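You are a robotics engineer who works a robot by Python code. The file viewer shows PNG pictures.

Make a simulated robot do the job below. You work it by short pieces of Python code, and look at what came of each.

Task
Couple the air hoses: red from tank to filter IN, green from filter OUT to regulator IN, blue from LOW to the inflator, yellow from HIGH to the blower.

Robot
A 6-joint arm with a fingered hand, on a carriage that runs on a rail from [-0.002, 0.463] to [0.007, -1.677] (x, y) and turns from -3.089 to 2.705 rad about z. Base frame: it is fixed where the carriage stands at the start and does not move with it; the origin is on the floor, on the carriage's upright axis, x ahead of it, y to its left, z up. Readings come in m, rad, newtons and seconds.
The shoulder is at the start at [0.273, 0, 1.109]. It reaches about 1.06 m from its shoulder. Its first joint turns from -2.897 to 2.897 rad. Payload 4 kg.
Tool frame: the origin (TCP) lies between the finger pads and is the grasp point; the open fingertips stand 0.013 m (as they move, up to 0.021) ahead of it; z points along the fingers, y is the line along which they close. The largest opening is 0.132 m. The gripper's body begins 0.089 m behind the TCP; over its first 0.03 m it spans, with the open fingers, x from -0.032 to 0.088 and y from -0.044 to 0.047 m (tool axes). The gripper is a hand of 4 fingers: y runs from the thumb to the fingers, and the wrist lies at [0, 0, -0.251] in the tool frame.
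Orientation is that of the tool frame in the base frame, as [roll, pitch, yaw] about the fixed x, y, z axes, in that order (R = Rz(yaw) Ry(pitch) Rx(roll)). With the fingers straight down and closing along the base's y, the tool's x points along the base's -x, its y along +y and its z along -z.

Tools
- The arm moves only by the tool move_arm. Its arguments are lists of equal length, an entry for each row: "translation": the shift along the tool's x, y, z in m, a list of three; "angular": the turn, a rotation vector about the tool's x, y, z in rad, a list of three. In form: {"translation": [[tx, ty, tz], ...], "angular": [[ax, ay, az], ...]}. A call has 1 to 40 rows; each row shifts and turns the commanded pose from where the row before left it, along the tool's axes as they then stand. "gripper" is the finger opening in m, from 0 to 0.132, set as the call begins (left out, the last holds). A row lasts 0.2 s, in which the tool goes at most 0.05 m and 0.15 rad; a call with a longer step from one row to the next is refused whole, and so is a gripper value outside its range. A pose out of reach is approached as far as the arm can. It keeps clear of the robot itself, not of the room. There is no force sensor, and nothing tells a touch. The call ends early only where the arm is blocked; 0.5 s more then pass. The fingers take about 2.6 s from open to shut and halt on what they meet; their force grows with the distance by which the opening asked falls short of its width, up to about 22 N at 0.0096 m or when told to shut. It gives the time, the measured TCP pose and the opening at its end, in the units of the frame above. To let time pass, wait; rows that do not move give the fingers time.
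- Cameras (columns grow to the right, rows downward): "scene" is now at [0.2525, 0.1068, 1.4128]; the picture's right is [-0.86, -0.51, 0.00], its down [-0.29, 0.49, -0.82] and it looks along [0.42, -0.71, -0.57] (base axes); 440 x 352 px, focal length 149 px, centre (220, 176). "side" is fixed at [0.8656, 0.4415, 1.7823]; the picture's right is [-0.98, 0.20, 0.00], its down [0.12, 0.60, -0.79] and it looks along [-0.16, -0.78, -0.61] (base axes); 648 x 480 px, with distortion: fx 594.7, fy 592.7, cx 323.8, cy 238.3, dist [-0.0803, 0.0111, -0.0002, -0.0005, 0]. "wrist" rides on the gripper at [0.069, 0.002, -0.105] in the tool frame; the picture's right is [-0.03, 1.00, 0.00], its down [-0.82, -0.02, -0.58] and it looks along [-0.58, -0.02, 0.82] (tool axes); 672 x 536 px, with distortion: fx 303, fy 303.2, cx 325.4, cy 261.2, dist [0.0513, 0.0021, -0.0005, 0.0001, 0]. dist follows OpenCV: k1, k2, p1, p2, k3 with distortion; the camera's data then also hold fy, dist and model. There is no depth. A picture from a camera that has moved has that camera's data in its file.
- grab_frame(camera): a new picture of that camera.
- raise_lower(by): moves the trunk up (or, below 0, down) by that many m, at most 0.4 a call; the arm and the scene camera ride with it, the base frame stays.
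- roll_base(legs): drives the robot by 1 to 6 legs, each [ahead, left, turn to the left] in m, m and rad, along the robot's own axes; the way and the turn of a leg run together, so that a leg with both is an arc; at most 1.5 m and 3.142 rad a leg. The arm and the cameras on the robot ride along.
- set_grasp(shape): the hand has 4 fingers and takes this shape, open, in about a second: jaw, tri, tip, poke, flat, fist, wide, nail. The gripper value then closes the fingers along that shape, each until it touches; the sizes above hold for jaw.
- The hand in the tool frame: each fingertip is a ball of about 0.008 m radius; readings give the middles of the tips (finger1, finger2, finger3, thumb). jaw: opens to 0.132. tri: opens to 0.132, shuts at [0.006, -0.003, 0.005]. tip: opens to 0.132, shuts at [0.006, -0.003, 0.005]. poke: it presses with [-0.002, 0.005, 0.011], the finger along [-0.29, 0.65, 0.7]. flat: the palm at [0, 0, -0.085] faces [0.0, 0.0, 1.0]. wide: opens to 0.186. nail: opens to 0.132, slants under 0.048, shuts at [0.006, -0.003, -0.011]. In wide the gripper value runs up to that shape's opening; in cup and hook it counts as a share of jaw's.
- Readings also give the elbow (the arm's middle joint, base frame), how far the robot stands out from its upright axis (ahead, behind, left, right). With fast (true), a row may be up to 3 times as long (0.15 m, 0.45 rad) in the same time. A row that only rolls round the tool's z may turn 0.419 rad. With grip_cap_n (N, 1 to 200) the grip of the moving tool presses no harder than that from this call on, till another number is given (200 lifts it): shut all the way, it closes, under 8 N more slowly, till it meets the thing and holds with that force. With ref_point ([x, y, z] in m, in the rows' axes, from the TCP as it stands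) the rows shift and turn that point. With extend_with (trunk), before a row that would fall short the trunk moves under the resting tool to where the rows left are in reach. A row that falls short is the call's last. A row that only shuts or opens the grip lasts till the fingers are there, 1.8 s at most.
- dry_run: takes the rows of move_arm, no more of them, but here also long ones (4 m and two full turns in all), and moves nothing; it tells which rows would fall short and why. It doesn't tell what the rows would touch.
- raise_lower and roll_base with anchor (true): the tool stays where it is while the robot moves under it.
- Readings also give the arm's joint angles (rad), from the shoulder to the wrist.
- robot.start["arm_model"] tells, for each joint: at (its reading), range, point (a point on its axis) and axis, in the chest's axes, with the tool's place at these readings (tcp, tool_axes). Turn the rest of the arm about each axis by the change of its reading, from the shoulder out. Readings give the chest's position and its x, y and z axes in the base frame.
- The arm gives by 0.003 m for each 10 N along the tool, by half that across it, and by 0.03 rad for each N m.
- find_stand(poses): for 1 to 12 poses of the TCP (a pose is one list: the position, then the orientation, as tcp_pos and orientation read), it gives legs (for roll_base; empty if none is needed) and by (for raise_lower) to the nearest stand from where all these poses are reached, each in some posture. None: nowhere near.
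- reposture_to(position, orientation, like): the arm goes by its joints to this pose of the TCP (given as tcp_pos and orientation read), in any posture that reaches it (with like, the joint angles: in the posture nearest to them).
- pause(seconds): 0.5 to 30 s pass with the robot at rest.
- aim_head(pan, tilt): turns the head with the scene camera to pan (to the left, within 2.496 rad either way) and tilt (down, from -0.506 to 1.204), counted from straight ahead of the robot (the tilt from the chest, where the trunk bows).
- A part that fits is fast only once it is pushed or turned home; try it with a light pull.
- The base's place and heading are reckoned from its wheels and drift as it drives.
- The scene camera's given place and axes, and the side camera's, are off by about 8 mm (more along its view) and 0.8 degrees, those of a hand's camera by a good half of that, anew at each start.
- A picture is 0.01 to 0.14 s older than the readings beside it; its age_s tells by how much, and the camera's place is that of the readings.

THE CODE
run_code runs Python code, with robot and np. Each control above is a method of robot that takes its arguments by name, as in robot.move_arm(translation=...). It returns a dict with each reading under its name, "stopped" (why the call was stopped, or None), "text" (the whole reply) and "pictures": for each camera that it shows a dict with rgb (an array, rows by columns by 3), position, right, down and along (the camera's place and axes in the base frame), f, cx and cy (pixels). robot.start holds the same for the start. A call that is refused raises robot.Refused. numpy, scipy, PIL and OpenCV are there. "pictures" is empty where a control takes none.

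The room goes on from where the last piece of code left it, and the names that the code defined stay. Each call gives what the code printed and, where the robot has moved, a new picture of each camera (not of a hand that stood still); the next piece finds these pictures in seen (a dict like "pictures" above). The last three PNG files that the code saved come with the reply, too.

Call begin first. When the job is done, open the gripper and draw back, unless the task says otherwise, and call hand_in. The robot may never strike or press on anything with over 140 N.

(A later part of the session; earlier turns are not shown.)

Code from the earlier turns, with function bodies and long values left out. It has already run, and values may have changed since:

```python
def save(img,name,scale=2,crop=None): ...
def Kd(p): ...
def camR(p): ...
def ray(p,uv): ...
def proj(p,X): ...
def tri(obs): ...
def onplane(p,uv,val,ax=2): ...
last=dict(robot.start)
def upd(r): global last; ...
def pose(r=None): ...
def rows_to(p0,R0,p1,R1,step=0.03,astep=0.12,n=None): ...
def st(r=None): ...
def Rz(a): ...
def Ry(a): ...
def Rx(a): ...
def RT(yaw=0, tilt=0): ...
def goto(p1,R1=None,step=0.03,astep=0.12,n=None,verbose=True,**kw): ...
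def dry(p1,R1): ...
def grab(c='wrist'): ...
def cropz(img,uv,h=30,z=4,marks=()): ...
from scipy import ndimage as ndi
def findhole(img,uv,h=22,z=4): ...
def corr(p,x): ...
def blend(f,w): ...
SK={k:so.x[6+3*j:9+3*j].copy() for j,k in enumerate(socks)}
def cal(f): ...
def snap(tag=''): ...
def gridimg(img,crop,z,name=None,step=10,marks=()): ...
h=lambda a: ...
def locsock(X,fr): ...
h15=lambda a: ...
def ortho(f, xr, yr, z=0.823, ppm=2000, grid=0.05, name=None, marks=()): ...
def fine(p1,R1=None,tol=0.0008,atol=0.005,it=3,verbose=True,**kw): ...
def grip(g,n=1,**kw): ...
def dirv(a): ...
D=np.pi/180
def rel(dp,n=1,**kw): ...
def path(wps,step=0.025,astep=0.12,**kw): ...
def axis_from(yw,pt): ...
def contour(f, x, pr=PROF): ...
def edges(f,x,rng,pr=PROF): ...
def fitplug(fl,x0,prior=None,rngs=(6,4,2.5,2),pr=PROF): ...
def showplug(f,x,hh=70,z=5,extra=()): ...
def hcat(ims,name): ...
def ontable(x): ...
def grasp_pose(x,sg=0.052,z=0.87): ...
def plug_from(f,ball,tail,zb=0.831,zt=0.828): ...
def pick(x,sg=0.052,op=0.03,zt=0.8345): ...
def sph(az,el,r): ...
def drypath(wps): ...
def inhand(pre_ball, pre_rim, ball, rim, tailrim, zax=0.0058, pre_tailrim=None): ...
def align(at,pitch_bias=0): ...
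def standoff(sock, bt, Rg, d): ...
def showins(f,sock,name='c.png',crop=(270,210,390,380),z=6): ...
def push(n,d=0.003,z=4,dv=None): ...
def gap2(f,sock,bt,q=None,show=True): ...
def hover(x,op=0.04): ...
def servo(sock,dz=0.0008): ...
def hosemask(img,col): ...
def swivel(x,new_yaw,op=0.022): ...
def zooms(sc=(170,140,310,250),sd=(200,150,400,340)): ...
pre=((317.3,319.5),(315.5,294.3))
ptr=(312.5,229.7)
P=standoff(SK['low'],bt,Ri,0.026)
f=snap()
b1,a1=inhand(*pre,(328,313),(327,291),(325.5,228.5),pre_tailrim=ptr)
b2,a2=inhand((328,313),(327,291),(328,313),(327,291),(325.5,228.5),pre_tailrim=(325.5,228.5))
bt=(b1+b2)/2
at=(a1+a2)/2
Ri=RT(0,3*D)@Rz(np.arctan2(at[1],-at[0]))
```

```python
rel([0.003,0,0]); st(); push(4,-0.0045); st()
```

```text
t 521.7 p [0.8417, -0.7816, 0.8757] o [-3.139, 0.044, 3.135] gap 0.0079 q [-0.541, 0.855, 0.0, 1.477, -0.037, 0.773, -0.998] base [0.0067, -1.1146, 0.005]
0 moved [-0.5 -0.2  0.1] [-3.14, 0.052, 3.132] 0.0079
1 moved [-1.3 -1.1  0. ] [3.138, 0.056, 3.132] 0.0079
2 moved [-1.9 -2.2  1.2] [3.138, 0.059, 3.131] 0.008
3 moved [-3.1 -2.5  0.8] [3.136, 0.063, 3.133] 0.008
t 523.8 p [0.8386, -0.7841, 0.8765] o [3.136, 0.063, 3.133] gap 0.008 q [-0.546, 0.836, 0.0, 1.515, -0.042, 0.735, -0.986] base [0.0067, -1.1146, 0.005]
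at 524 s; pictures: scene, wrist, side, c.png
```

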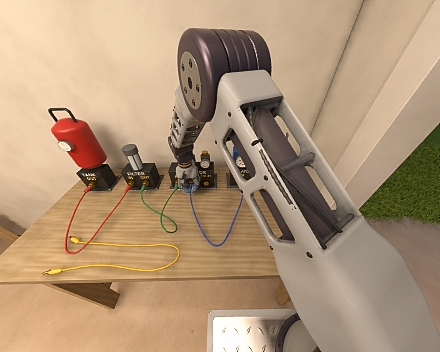

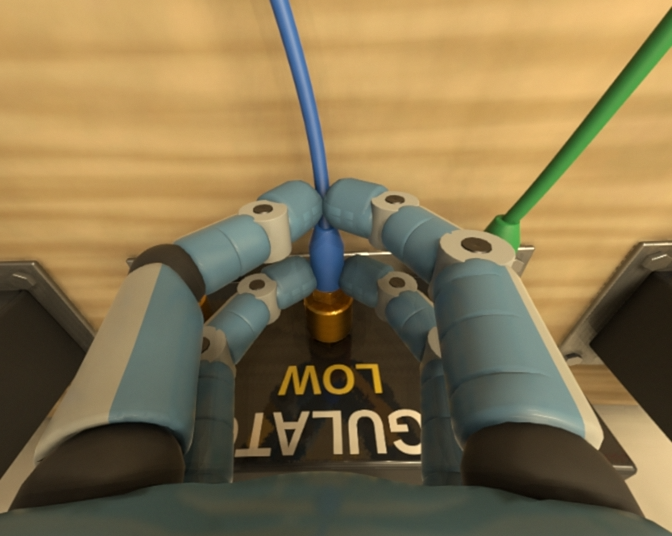

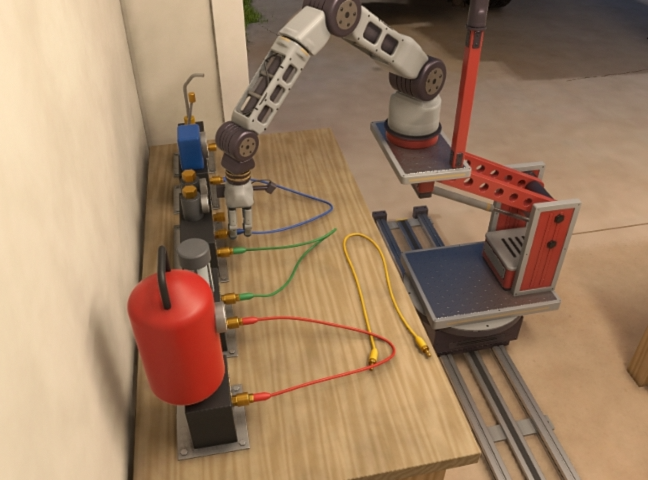

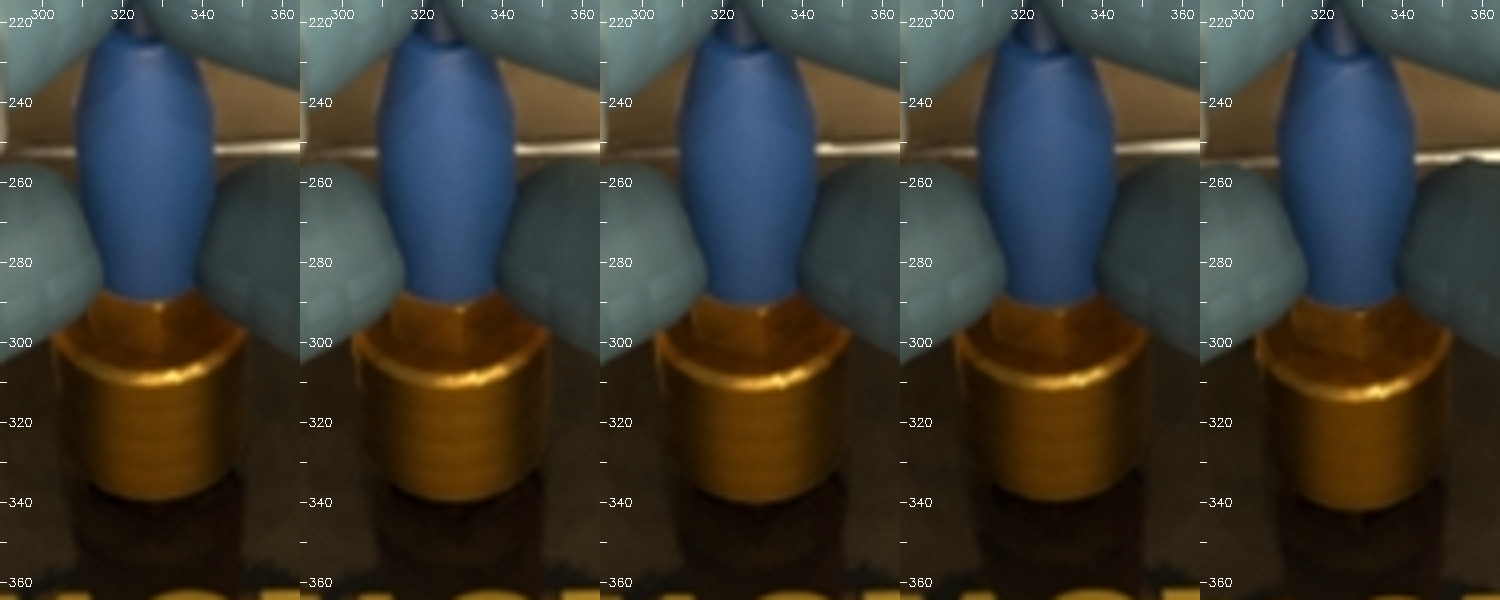

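```python
def seat():
    im=grab('wrist')['rgb'].astype(float); c=im[:,322:334].mean(1)
    chrom=(c[:,0]-c[:,2])/c.sum(1)
    v=np.arange(len(c)); hl=300+np.argmax(ndi.gaussian_filter1d(c[300:335].sum(1),0.7)); w=c[hl-2:hl+3].sum(1); w=w-w.min(); hl=(v[hl-2:hl+3]*w).sum()/w.sum()
    g=np.abs(np.diff(ndi.gaussian_filter1d(chrom,0.7)))[283:305]; i=np.argmax(g); lo=max(i-2,0); rim=283.5+(np.arange(len(g))[lo:i+3]*g[lo:i+3]).sum()/g[lo:i+3].sum()
    return round(rim,2),round(hl,2),round(hl-rim,2)
print('now',seat())
for d_ in [0.005,0.005,0.005,0.005,-0.005,-0.005,-0.004,-0.003,-0.002]:
    rel([d_,0,0]); print(d_,last['tcp_pos'],last['orientation'],seat())
```

```text
now (np.float64(291.68), np.float64(313.13), np.float64(21.45))
0.005 [0.8391, -0.7838, 0.8763] [3.139, 0.056, 3.133] (np.float64(291.4), np.float64(313.16), np.float64(21.76))
0.005 [0.8403, -0.7821, 0.8766] [3.141, 0.053, 3.132] (np.float64(290.63), np.float64(312.41), np.float64(21.78))
0.005 [0.8416, -0.7832, 0.8757] [-3.14, 0.048, 3.131] (np.float64(290.5), np.float64(309.58), np.float64(19.08))
0.005 [0.8418, -0.7829, 0.875] [-3.14, 0.045, 3.134] (np.float64(289.6), np.float64(309.18), np.float64(19.57))
-0.005 [0.8413, -0.7831, 0.8751] [-3.141, 0.049, 3.134] (np.float64(290.42), np.float64(309.55), np.float64(19.12))
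-0.005 [0.8409, -0.783, 0.8755] [3.14, 0.057, 3.133] (np.float64(290.7), np.float64(310.2), np.float64(19.5))
-0.004 [0.8404, -0.783, 0.8755] [3.137, 0.059, 3.132] (np.float64(291.4), np.float64(310.49), np.float64(19.09))
-0.003 [0.8407, -0.7824, 0.8758] [3.137, 0.06, 3.13] (np.float64(291.56), np.float64(310.45), np.float64(18.88))
-0.002 [0.8384, -0.7833, 0.8763] [3.137, 0.062, 3.132] (np.float64(291.62), np.float64(312.33), np.float64(20.71))
at 528 s; pictures: scene, wrist, side
```

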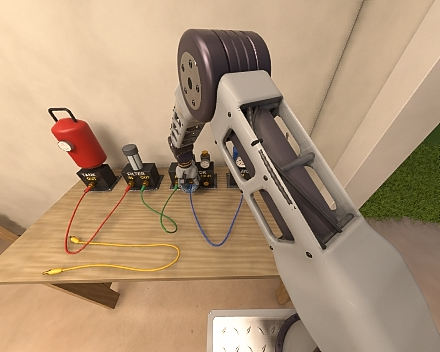

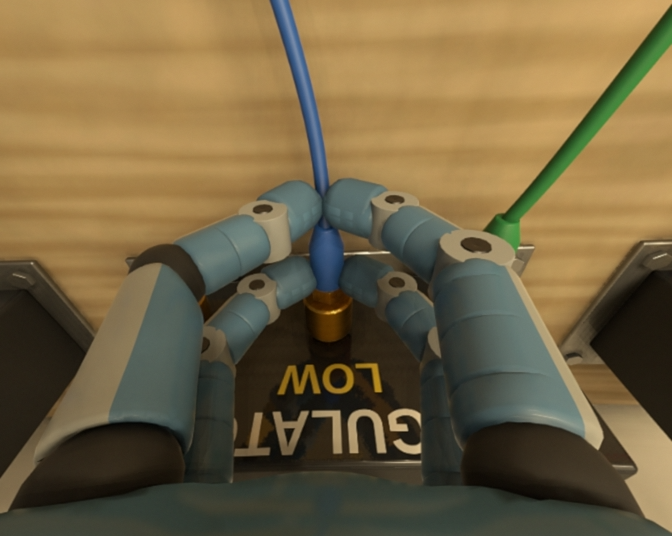

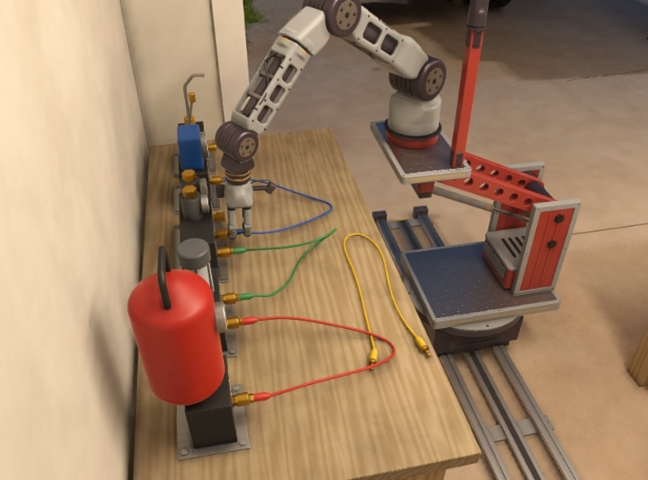

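```python
ims=[]
for d_ in [-0.002,-0.002,-0.002,-0.002]:
    rel([d_,0,0]); print(d_,last['tcp_pos'],last['orientation'],[float(v) for v in seat()]); ims.append(gridimg(grab('wrist')['rgb'],(290,260,365,365),5))
hcat(ims,'c.png')
```

```text
-0.002 [0.8384, -0.7838, 0.8765] [3.137, 0.062, 3.132] [291.6, 314.2, 22.61]
-0.002 [0.8327, -0.7832, 0.8774] [3.138, 0.057, 3.131] [291.37, 321.2, 29.84]
-0.002 [0.8308, -0.7842, 0.877] [3.138, 0.057, 3.131] [291.36, 323.37, 32.01]
-0.002 [0.8266, -0.7833, 0.8775] [3.138, 0.055, 3.131] [291.25, 328.03, 36.78]
at 530 s; pictures: scene, wrist, side, c.png
```

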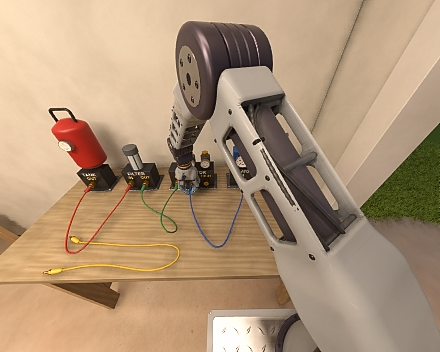

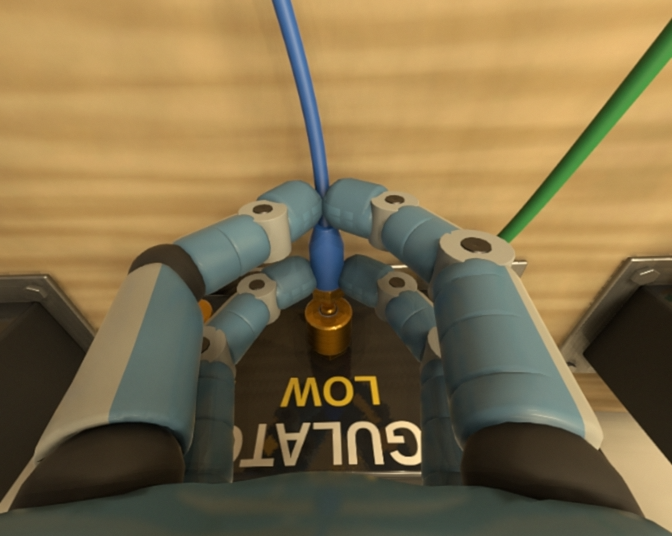

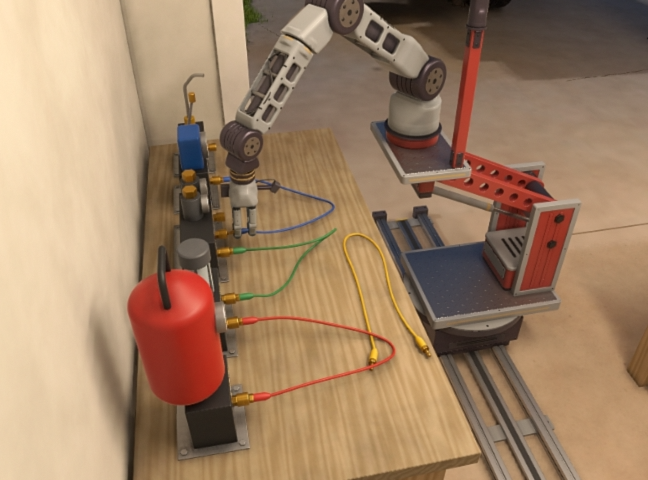

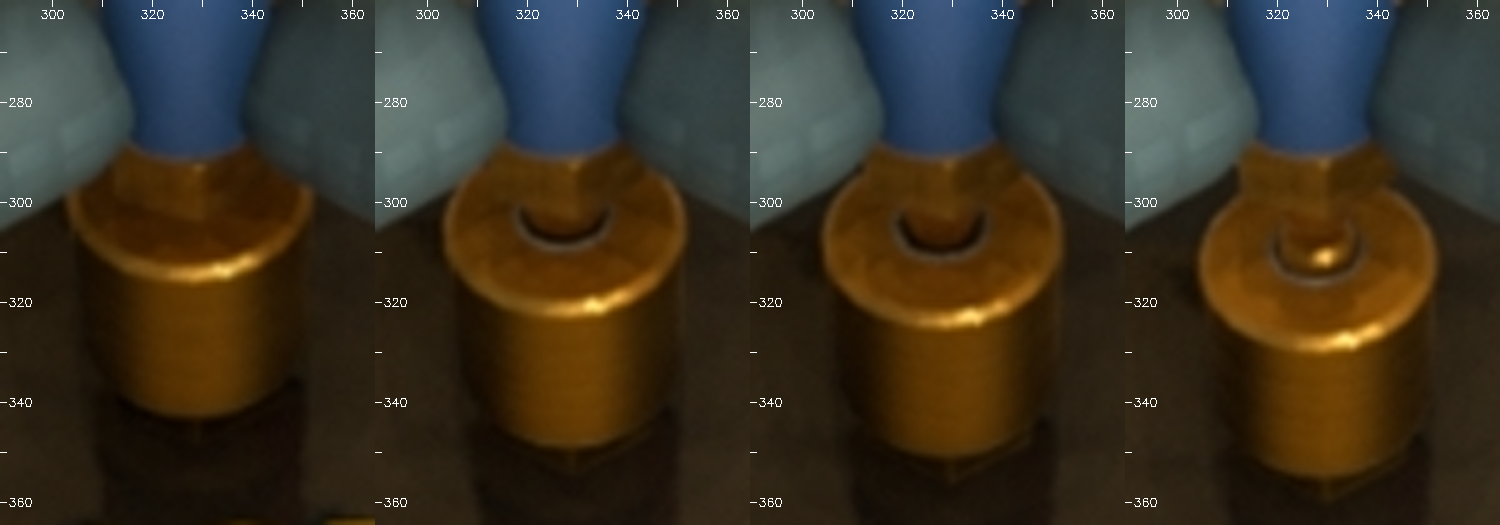

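```python
ims=[]; tot=0
for d_ in [0.004]*9:
    rel([d_,0,0]); tot+=d_; print(round(tot,4),last['tcp_pos'],last['orientation'],[float(v) for v in seat()]); ims.append(gridimg(grab('wrist')['rgb'],(295,220,360,355),2.4))
hcat(ims,'c.png')
```

```text
0.004 [0.8293, -0.7823, 0.8773] [3.141, 0.055, 3.133] [290.67, 325.61, 34.95]
0.008 [0.8327, -0.7829, 0.8763] [3.141, 0.055, 3.131] [290.67, 320.55, 29.88]
0.012 [0.8365, -0.7825, 0.8759] [3.139, 0.052, 3.133] [290.59, 317.37, 26.78]
0.016 [0.8367, -0.7832, 0.8753] [3.141, 0.05, 3.134] [290.48, 315.63, 25.15]
0.02 [0.842, -0.7823, 0.876] [3.141, 0.05, 3.134] [290.45, 309.33, 18.87]
0.024 [0.8422, -0.7836, 0.8763] [-3.14, 0.048, 3.134] [289.79, 309.34, 19.55]
0.028 [0.8427, -0.7836, 0.8762] [-3.141, 0.043, 3.135] [289.48, 308.84, 19.36]
0.032 [0.844, -0.7827, 0.8767] [-3.137, 0.039, 3.136] [287.82, 307.82, 20.0]
0.036 [0.8458, -0.7829, 0.8747] [-3.135, 0.038, 3.134] [285.52, 305.34, 19.82]
at 535 s; pictures: scene, wrist, side, c.png
```

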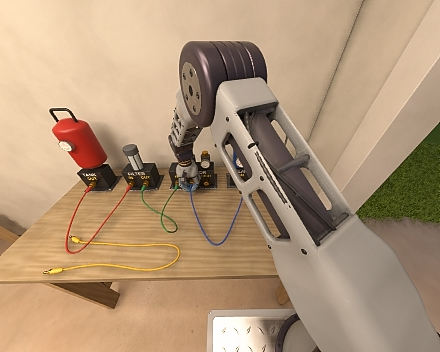

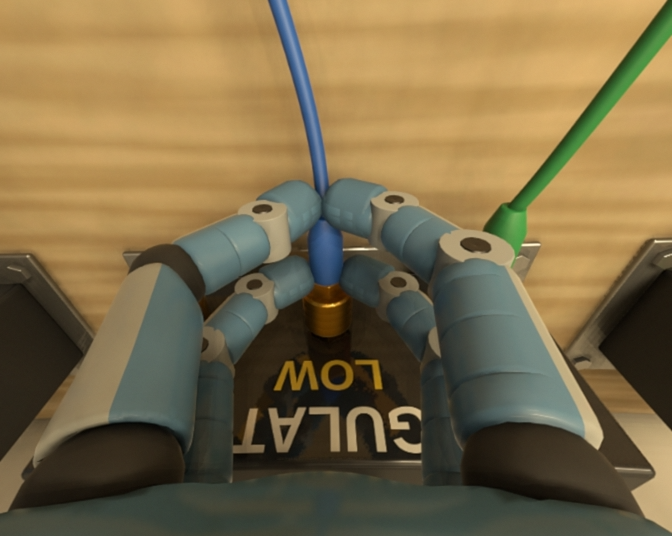

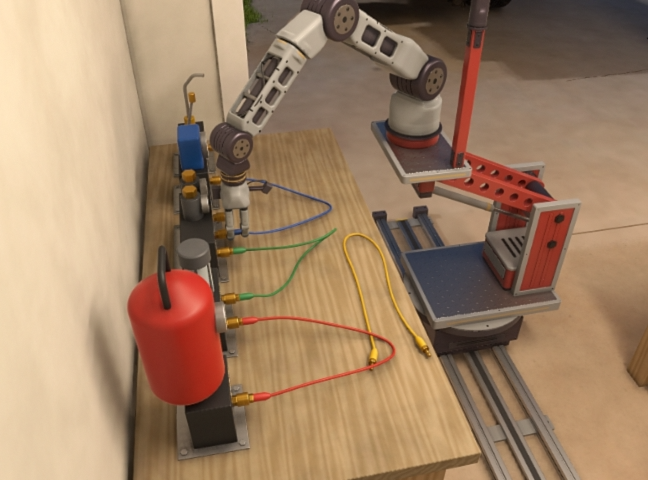

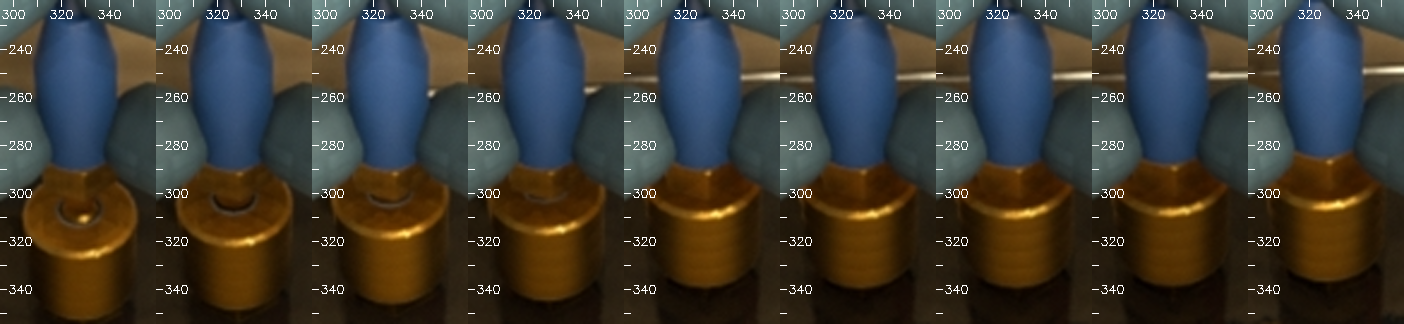

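```python
import inspect
for k in range(4):
    rel([-0.004,0,0],1); st(); 
print(seat())
```

```text
t 535.4 p [0.8454, -0.783, 0.8748] o [-3.138, 0.039, 3.134] gap 0.0079 q [-0.539, 0.864, 0.0, 1.461, -0.033, 0.785, -1.002] base [0.0067, -1.1146, 0.005]
t 535.7 p [0.8439, -0.7829, 0.875] o [-3.137, 0.044, 3.134] gap 0.008 q [-0.541, 0.86, 0.0, 1.468, -0.035, 0.78, -1.0] base [0.0067, -1.1146, 0.005]
t 536.2 p [0.8438, -0.7834, 0.8756] o [-3.141, 0.049, 3.133] gap 0.008 q [-0.543, 0.855, 0.0, 1.477, -0.037, 0.77, -0.995] base [0.0067, -1.1146, 0.005]
t 536.6 p [0.8422, -0.7823, 0.8766] o [3.14, 0.053, 3.133] gap 0.0079 q [-0.543, 0.85, 0.0, 1.485, -0.038, 0.761, -0.995] base [0.0067, -1.1146, 0.005]
(np.float64(288.43), np.float64(307.72), np.float64(19.28))
at 537 s; pictures: scene, wrist, side
```

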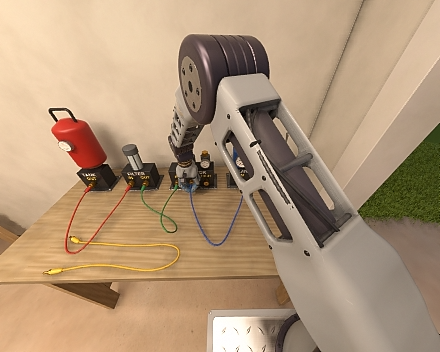

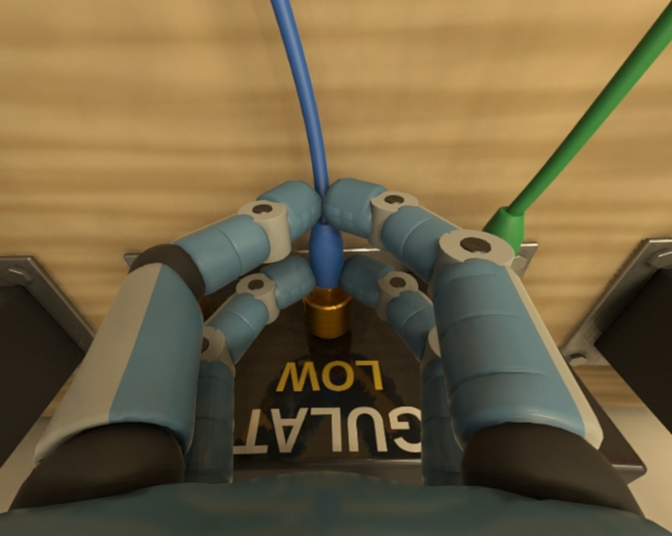

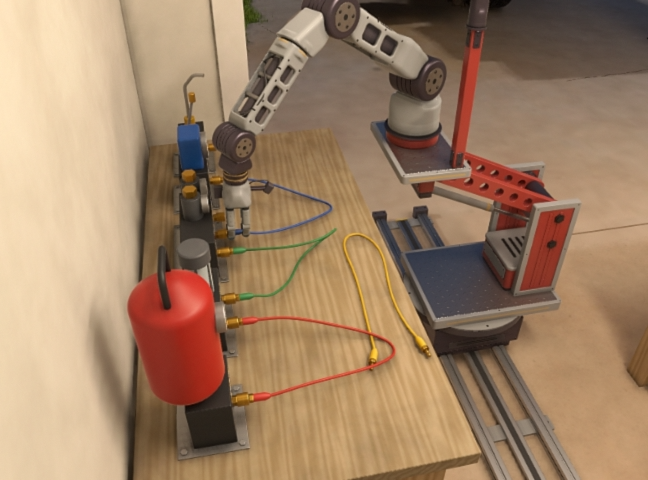

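```python
rel([-0.004,0,0],1); st(); print(seat())
rel([0.004,0,0],1); st(); print(seat())
grip(0.034); f=snap(); a=gridimg(f['rgb'],(270,200,390,360),5)
rel([-0.02,0,0.06],4); st(); f=snap(); b=gridimg(f['rgb'],(270,230,390,390),5)
hcat([a,b],'c.png')
```

```text
t 537.2 p [0.8417, -0.7821, 0.8765] o [3.141, 0.057, 3.132] gap 0.0079 q [-0.545, 0.846, 0.0, 1.492, -0.042, 0.75, -0.99] base [0.0067, -1.1147, 0.005]
(np.float64(288.83), np.float64(308.53), np.float64(19.7))
t 537.9 p [0.8423, -0.782, 0.8768] o [-3.141, 0.053, 3.132] gap 0.0071 q [-0.543, 0.85, 0.0, 1.485, -0.04, 0.761, -0.993] base [0.0067, -1.1146, 0.005]
(np.float64(287.62), np.float64(307.3), np.float64(19.68))
gap 0.0345 [[0.0183, 0.0257, 0.0051], [-0.0179, 0.0256, 0.0046], [-0.0179, -0.0244, 0.0054], [0.0172, -0.0252, 0.0052]]
t 540.4 p [0.8259, -0.7824, 0.9349] o [3.138, 0.056, 3.131] gap 0.0345 q [-0.557, 0.735, 0.0, 1.531, -0.037, 0.827, -0.981] base [0.0067, -1.1146, 0.005]
at 540 s; pictures: scene, wrist, side, c.png
```

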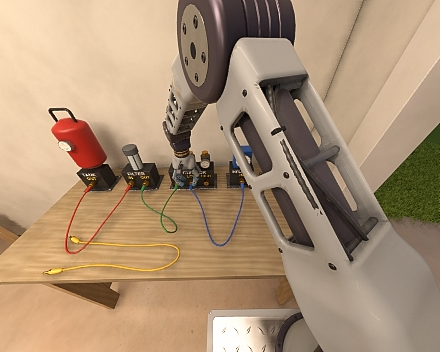

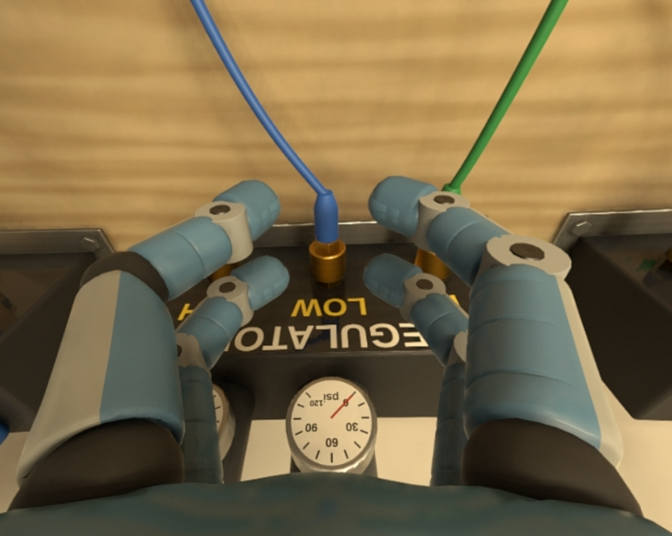

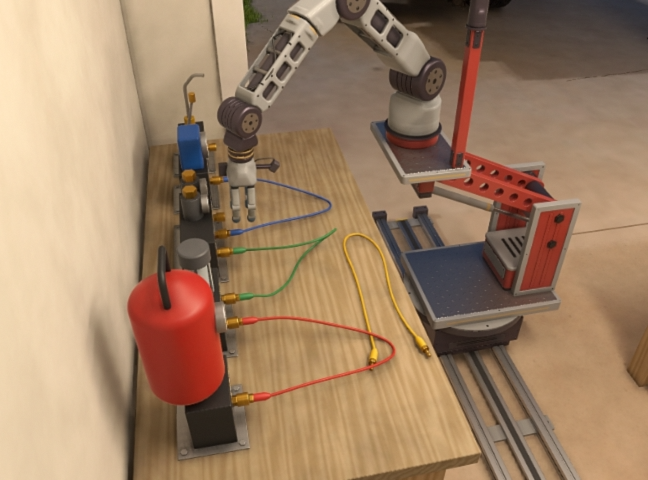

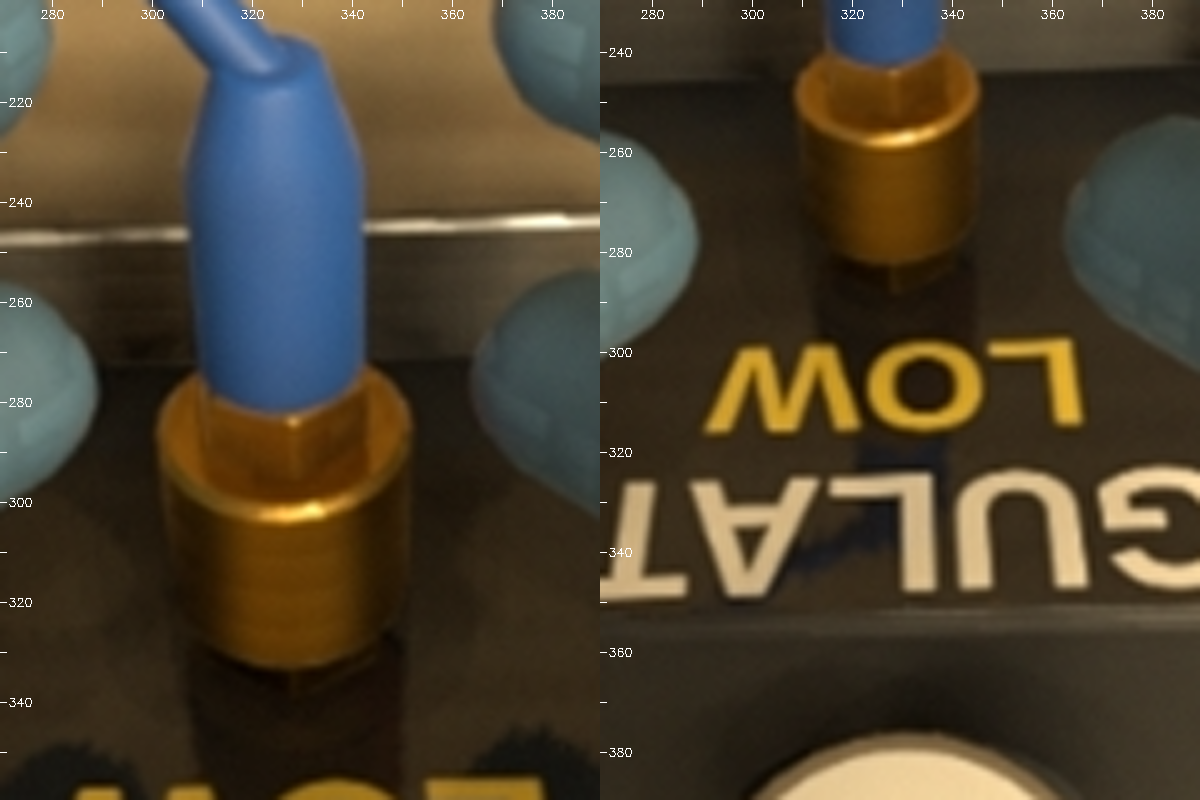

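```python
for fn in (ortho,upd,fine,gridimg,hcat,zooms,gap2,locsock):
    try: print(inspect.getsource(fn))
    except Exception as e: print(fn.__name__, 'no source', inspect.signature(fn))
path([([0.76,-0.78,0.98],RT(0,0)),([0.62,-0.70,1.08],RT(0,-10*D))])
grip(0.12)
f=snap(); ortho(f,(0.42,0.92),(-1.05,-0.25),0.824,1400,'c.png')
```

```text
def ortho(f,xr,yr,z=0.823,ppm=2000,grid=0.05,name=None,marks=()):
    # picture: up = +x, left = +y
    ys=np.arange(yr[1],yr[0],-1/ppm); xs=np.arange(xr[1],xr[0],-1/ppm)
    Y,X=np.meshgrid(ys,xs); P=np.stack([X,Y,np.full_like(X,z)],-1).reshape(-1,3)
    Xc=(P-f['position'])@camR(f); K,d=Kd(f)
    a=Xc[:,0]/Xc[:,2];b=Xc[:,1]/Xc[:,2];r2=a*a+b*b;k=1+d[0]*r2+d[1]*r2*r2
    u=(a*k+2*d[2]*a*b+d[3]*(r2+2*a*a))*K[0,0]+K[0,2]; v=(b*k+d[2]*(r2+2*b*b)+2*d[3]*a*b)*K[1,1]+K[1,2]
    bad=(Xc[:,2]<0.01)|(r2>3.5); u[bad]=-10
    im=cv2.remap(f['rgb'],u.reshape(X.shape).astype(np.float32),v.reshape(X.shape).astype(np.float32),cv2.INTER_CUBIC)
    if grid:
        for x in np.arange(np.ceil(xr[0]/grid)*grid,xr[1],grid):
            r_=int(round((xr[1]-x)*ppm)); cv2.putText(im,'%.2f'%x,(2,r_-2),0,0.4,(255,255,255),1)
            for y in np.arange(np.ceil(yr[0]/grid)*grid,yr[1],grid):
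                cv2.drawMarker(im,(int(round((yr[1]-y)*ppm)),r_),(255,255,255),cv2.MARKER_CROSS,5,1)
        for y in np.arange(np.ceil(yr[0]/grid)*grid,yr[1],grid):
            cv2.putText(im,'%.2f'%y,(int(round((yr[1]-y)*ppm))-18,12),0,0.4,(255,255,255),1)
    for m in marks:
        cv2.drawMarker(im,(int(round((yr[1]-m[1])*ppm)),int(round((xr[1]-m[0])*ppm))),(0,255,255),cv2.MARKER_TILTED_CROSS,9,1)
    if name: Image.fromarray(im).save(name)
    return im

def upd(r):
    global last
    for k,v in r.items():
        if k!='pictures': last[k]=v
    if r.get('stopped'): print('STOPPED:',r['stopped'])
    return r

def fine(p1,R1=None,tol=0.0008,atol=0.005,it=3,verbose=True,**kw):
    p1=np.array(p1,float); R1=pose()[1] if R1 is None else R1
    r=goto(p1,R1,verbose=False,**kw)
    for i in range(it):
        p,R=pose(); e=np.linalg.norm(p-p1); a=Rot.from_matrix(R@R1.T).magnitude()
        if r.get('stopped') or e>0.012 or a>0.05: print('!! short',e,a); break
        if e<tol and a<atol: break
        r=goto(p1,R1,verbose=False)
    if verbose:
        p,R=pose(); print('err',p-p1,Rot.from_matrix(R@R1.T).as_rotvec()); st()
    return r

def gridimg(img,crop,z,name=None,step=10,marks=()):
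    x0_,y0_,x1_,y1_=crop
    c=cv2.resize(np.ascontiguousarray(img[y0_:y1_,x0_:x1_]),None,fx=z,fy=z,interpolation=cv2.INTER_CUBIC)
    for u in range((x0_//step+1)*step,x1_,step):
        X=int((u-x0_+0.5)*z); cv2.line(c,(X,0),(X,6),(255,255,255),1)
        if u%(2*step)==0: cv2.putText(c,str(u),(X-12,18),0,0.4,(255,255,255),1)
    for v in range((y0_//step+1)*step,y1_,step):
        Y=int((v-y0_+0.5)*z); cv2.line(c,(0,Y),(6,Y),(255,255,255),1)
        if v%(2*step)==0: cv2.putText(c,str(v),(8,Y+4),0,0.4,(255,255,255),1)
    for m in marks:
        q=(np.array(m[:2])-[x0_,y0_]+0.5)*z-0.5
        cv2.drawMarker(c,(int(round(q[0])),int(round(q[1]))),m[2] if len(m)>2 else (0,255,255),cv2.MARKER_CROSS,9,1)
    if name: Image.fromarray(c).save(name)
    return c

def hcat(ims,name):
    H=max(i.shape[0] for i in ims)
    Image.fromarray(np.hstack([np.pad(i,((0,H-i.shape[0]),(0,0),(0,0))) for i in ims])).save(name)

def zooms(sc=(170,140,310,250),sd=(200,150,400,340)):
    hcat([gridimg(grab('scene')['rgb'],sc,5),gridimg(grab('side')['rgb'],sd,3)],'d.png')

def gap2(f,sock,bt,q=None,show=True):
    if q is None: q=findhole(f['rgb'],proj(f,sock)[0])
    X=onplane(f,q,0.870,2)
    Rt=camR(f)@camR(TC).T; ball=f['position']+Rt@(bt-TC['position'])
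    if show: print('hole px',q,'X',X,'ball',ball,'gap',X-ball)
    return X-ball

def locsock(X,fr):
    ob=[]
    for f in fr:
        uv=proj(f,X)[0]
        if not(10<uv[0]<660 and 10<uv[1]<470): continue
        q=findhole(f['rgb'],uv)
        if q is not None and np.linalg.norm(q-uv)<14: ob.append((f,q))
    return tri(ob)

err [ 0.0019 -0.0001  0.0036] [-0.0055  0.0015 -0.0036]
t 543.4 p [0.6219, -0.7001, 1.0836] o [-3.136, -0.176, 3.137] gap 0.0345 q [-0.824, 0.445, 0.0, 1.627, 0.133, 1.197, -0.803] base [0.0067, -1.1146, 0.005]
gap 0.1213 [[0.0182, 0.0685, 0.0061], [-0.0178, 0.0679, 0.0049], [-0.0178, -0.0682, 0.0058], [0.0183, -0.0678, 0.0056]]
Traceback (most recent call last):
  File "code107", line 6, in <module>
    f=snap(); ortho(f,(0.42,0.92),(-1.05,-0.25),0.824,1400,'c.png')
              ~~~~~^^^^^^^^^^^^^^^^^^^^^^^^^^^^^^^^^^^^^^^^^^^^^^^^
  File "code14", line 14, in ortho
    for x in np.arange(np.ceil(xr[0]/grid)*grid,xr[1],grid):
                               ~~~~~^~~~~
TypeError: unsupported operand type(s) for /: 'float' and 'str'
at 545 s; pictures: scene, wrist, side
```

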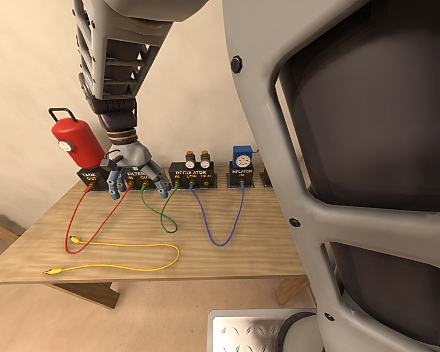

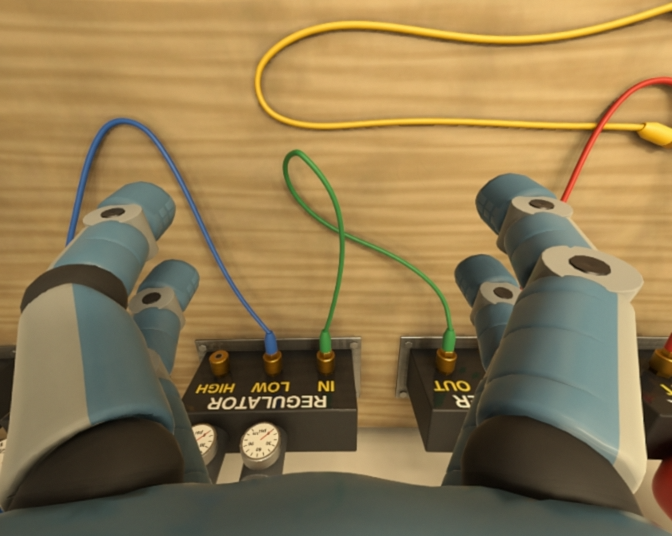

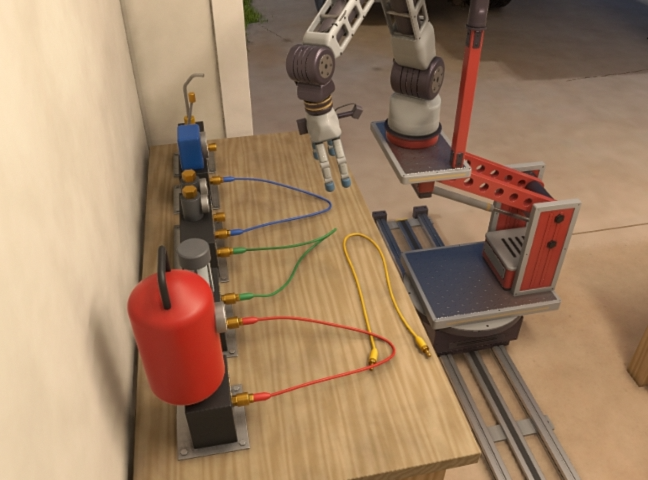

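```python
_=ortho(f,(0.42,0.92),(-1.05,-0.25),0.824,1400,name='c.png')
sd=grab('side'); gridimg(sd['rgb'],(200,160,460,420),4,'d.png',step=20)
```

```text
at 545 s; pictures: c.png, d.png
```

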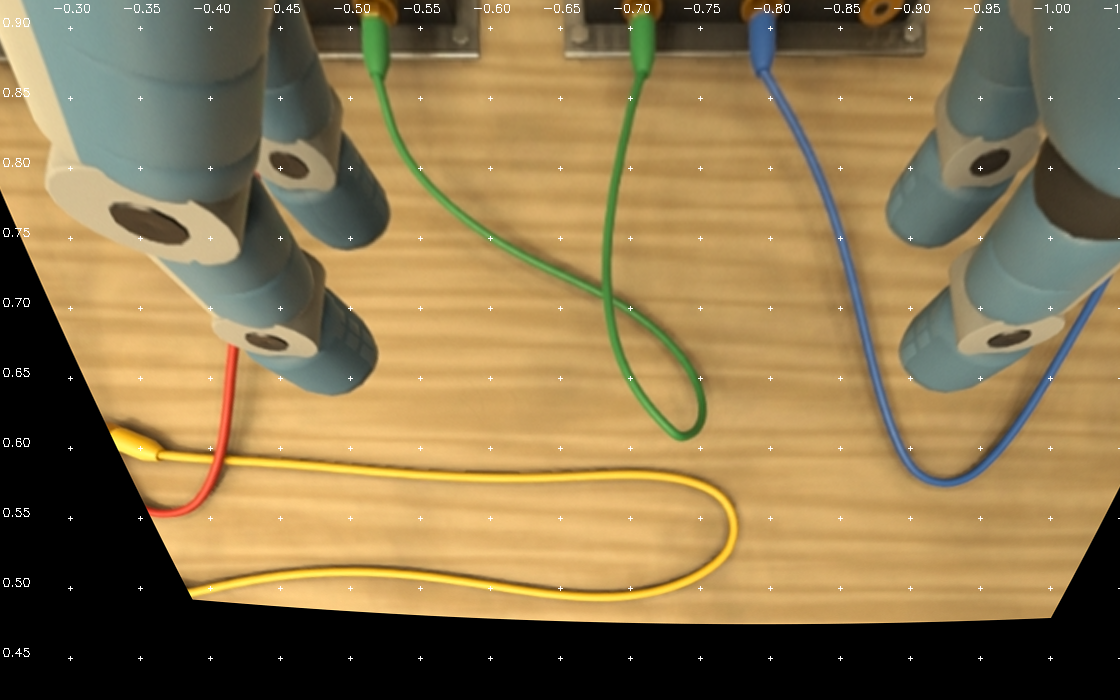

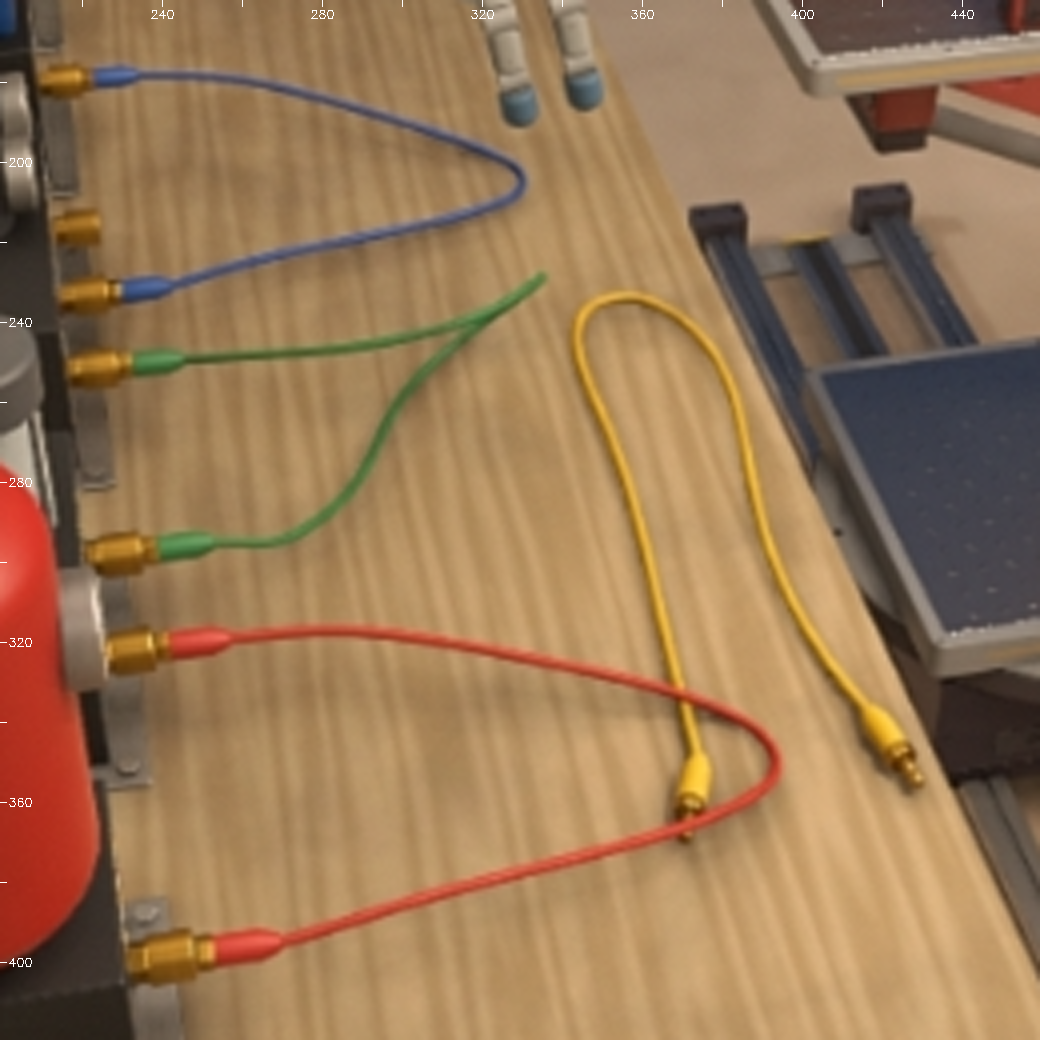

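```python
grip(0.04)
path([([0.545,-0.771,0.96],RT(0,0))]); fine([0.544,-0.771,0.87],RT(0,0),it=1,step=0.02)
f=snap(); _=ortho(f,(0.48,0.64),(-0.87,-0.69),0.824,5000,grid=0.02,name='c.png',marks=[pose()[0]+[0.018,0,0],pose()[0]-[0.018,0,0]])
```

```text
gap 0.0408 [[0.0178, 0.0259, 0.0053], [-0.0179, 0.0253, 0.0044], [-0.0172, -0.0262, 0.0044], [0.0181, -0.0284, 0.004]]
err [ 0.0004  0.001  -0.0031] [-0.0006 -0.003   0.0056]
t 549.6 p [0.5454, -0.77, 0.9569] o [-3.141, 0.003, -3.136] gap 0.0404 q [-0.913, 0.356, 0.0, 2.171, -0.005, 0.613, -0.66] base [0.0067, -1.1146, 0.005]
err [ 0.     -0.0002  0.0003] [0.0036 0.     0.0026]
t 551.7 p [0.544, -0.7712, 0.8703] o [3.138, 0.0, -3.139] gap 0.0404 q [-0.911, 0.538, 0.0, 2.206, 0.005, 0.394, -0.667] base [0.0067, -1.1146, 0.005]
at 552 s; pictures: scene, wrist, side, c.png
```

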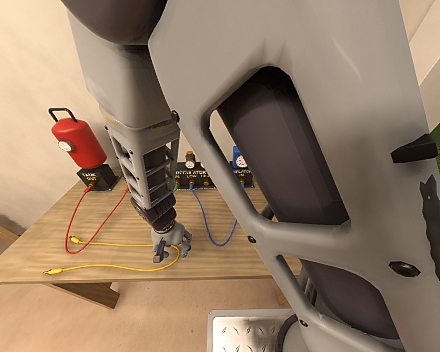

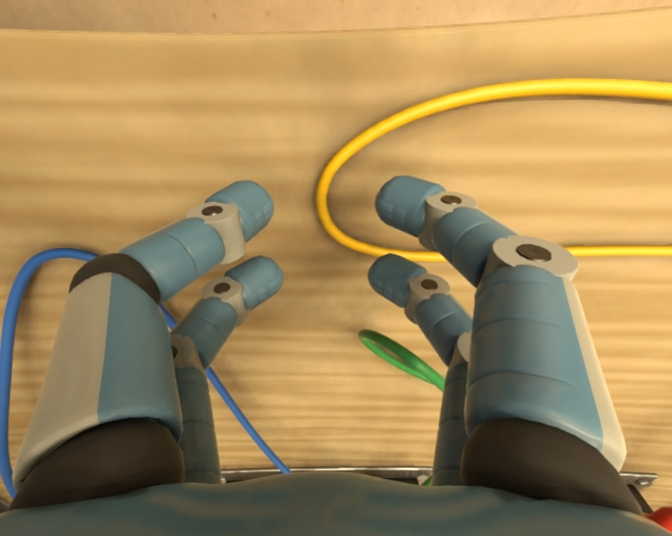

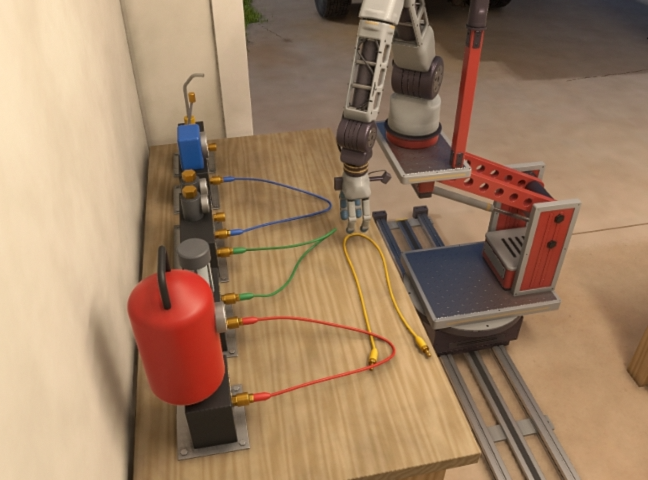

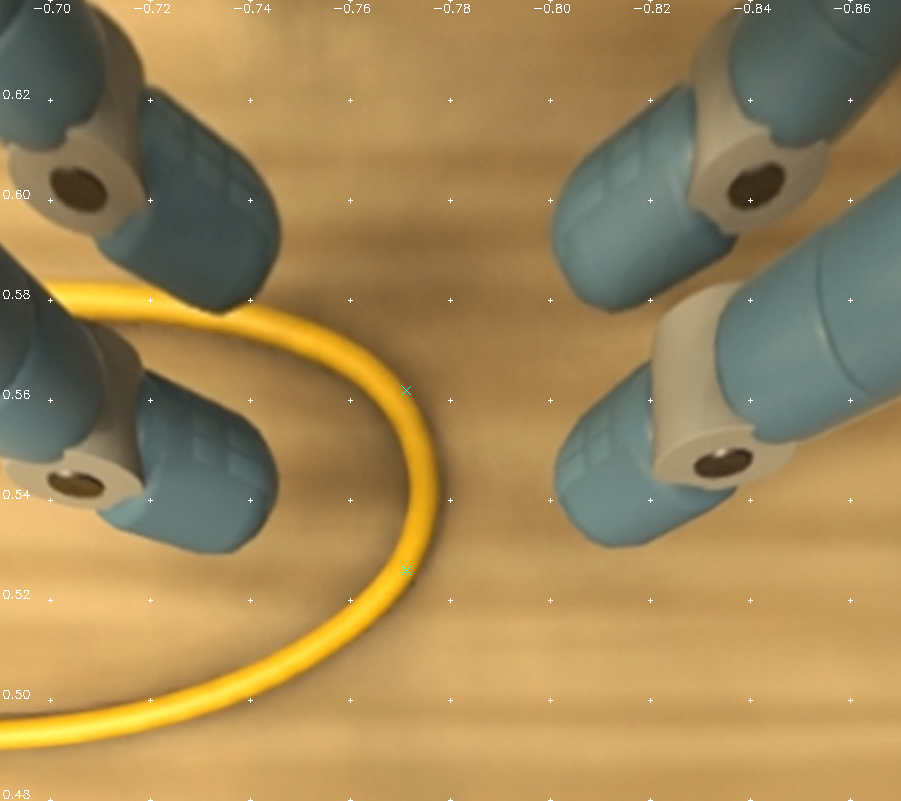

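```python
grip(0.034); fine([0.542,-0.769,0.848],RT(0,0),step=0.012,it=2,tol=0.001)
rel([0,0,0.834-pose()[0][2]],3); st(); a=snap()
grip(0.0); grip(0.0); st(); b=snap()
rel([0,0,0.003],1); rel([0,-0.03,0],4); st(); c=snap()
hcat([gridimg(f['rgb'],(250,150,450,350),3) for f in (a,b,c)],'c.png')
```

```text
gap 0.033 [[0.0177, 0.0257, 0.0046], [-0.0173, 0.0236, 0.0048], [-0.0174, -0.0258, 0.0044], [0.0178, -0.0246, 0.0053]]
err [-0.0018 -0.0011  0.0007] [-0.0026  0.     -0.0036]
t 554.6 p [0.5402, -0.7701, 0.8487] o [-3.139, 0.0, 3.138] gap 0.033 q [-0.923, 0.586, 0.0, 2.208, -0.003, 0.349, -0.642] base [0.0067, -1.1146, 0.005]
t 555.6 p [0.5396, -0.7699, 0.835] o [-3.139, 0.0, 3.138] gap 0.0331 q [-0.923, 0.62, 0.0, 2.206, -0.003, 0.318, -0.644] base [0.0067, -1.1146, 0.005]
gap 0.0002 [[0.0178, 0.0118, 0.0074], [-0.0178, 0.0088, 0.0066], [-0.0176, -0.008, 0.0069], [0.0184, -0.0071, 0.0076]]
gap 0.0002 [[0.0181, 0.0085, 0.0052], [-0.0182, 0.0044, 0.0058], [-0.0181, -0.0056, 0.0059], [0.0185, -0.0004, 0.0041]]
t 557.8 p [0.541, -0.7698, 0.836] o [-3.141, 0.0, 3.138] gap 0.0002 q [-0.923, 0.616, 0.0, 2.204, -0.002, 0.319, -0.644] base [0.0067, -1.1146, 0.005]
t 559.5 p [0.5406, -0.7988, 0.8378] o [-3.141, 0.0, 3.138] gap 0.0002 q [-0.878, 0.59, 0.0, 2.274, 0.002, 0.279, -0.693] base [0.0067, -1.1146, 0.005]
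at 560 s; pictures: scene, wrist, side, c.png
```

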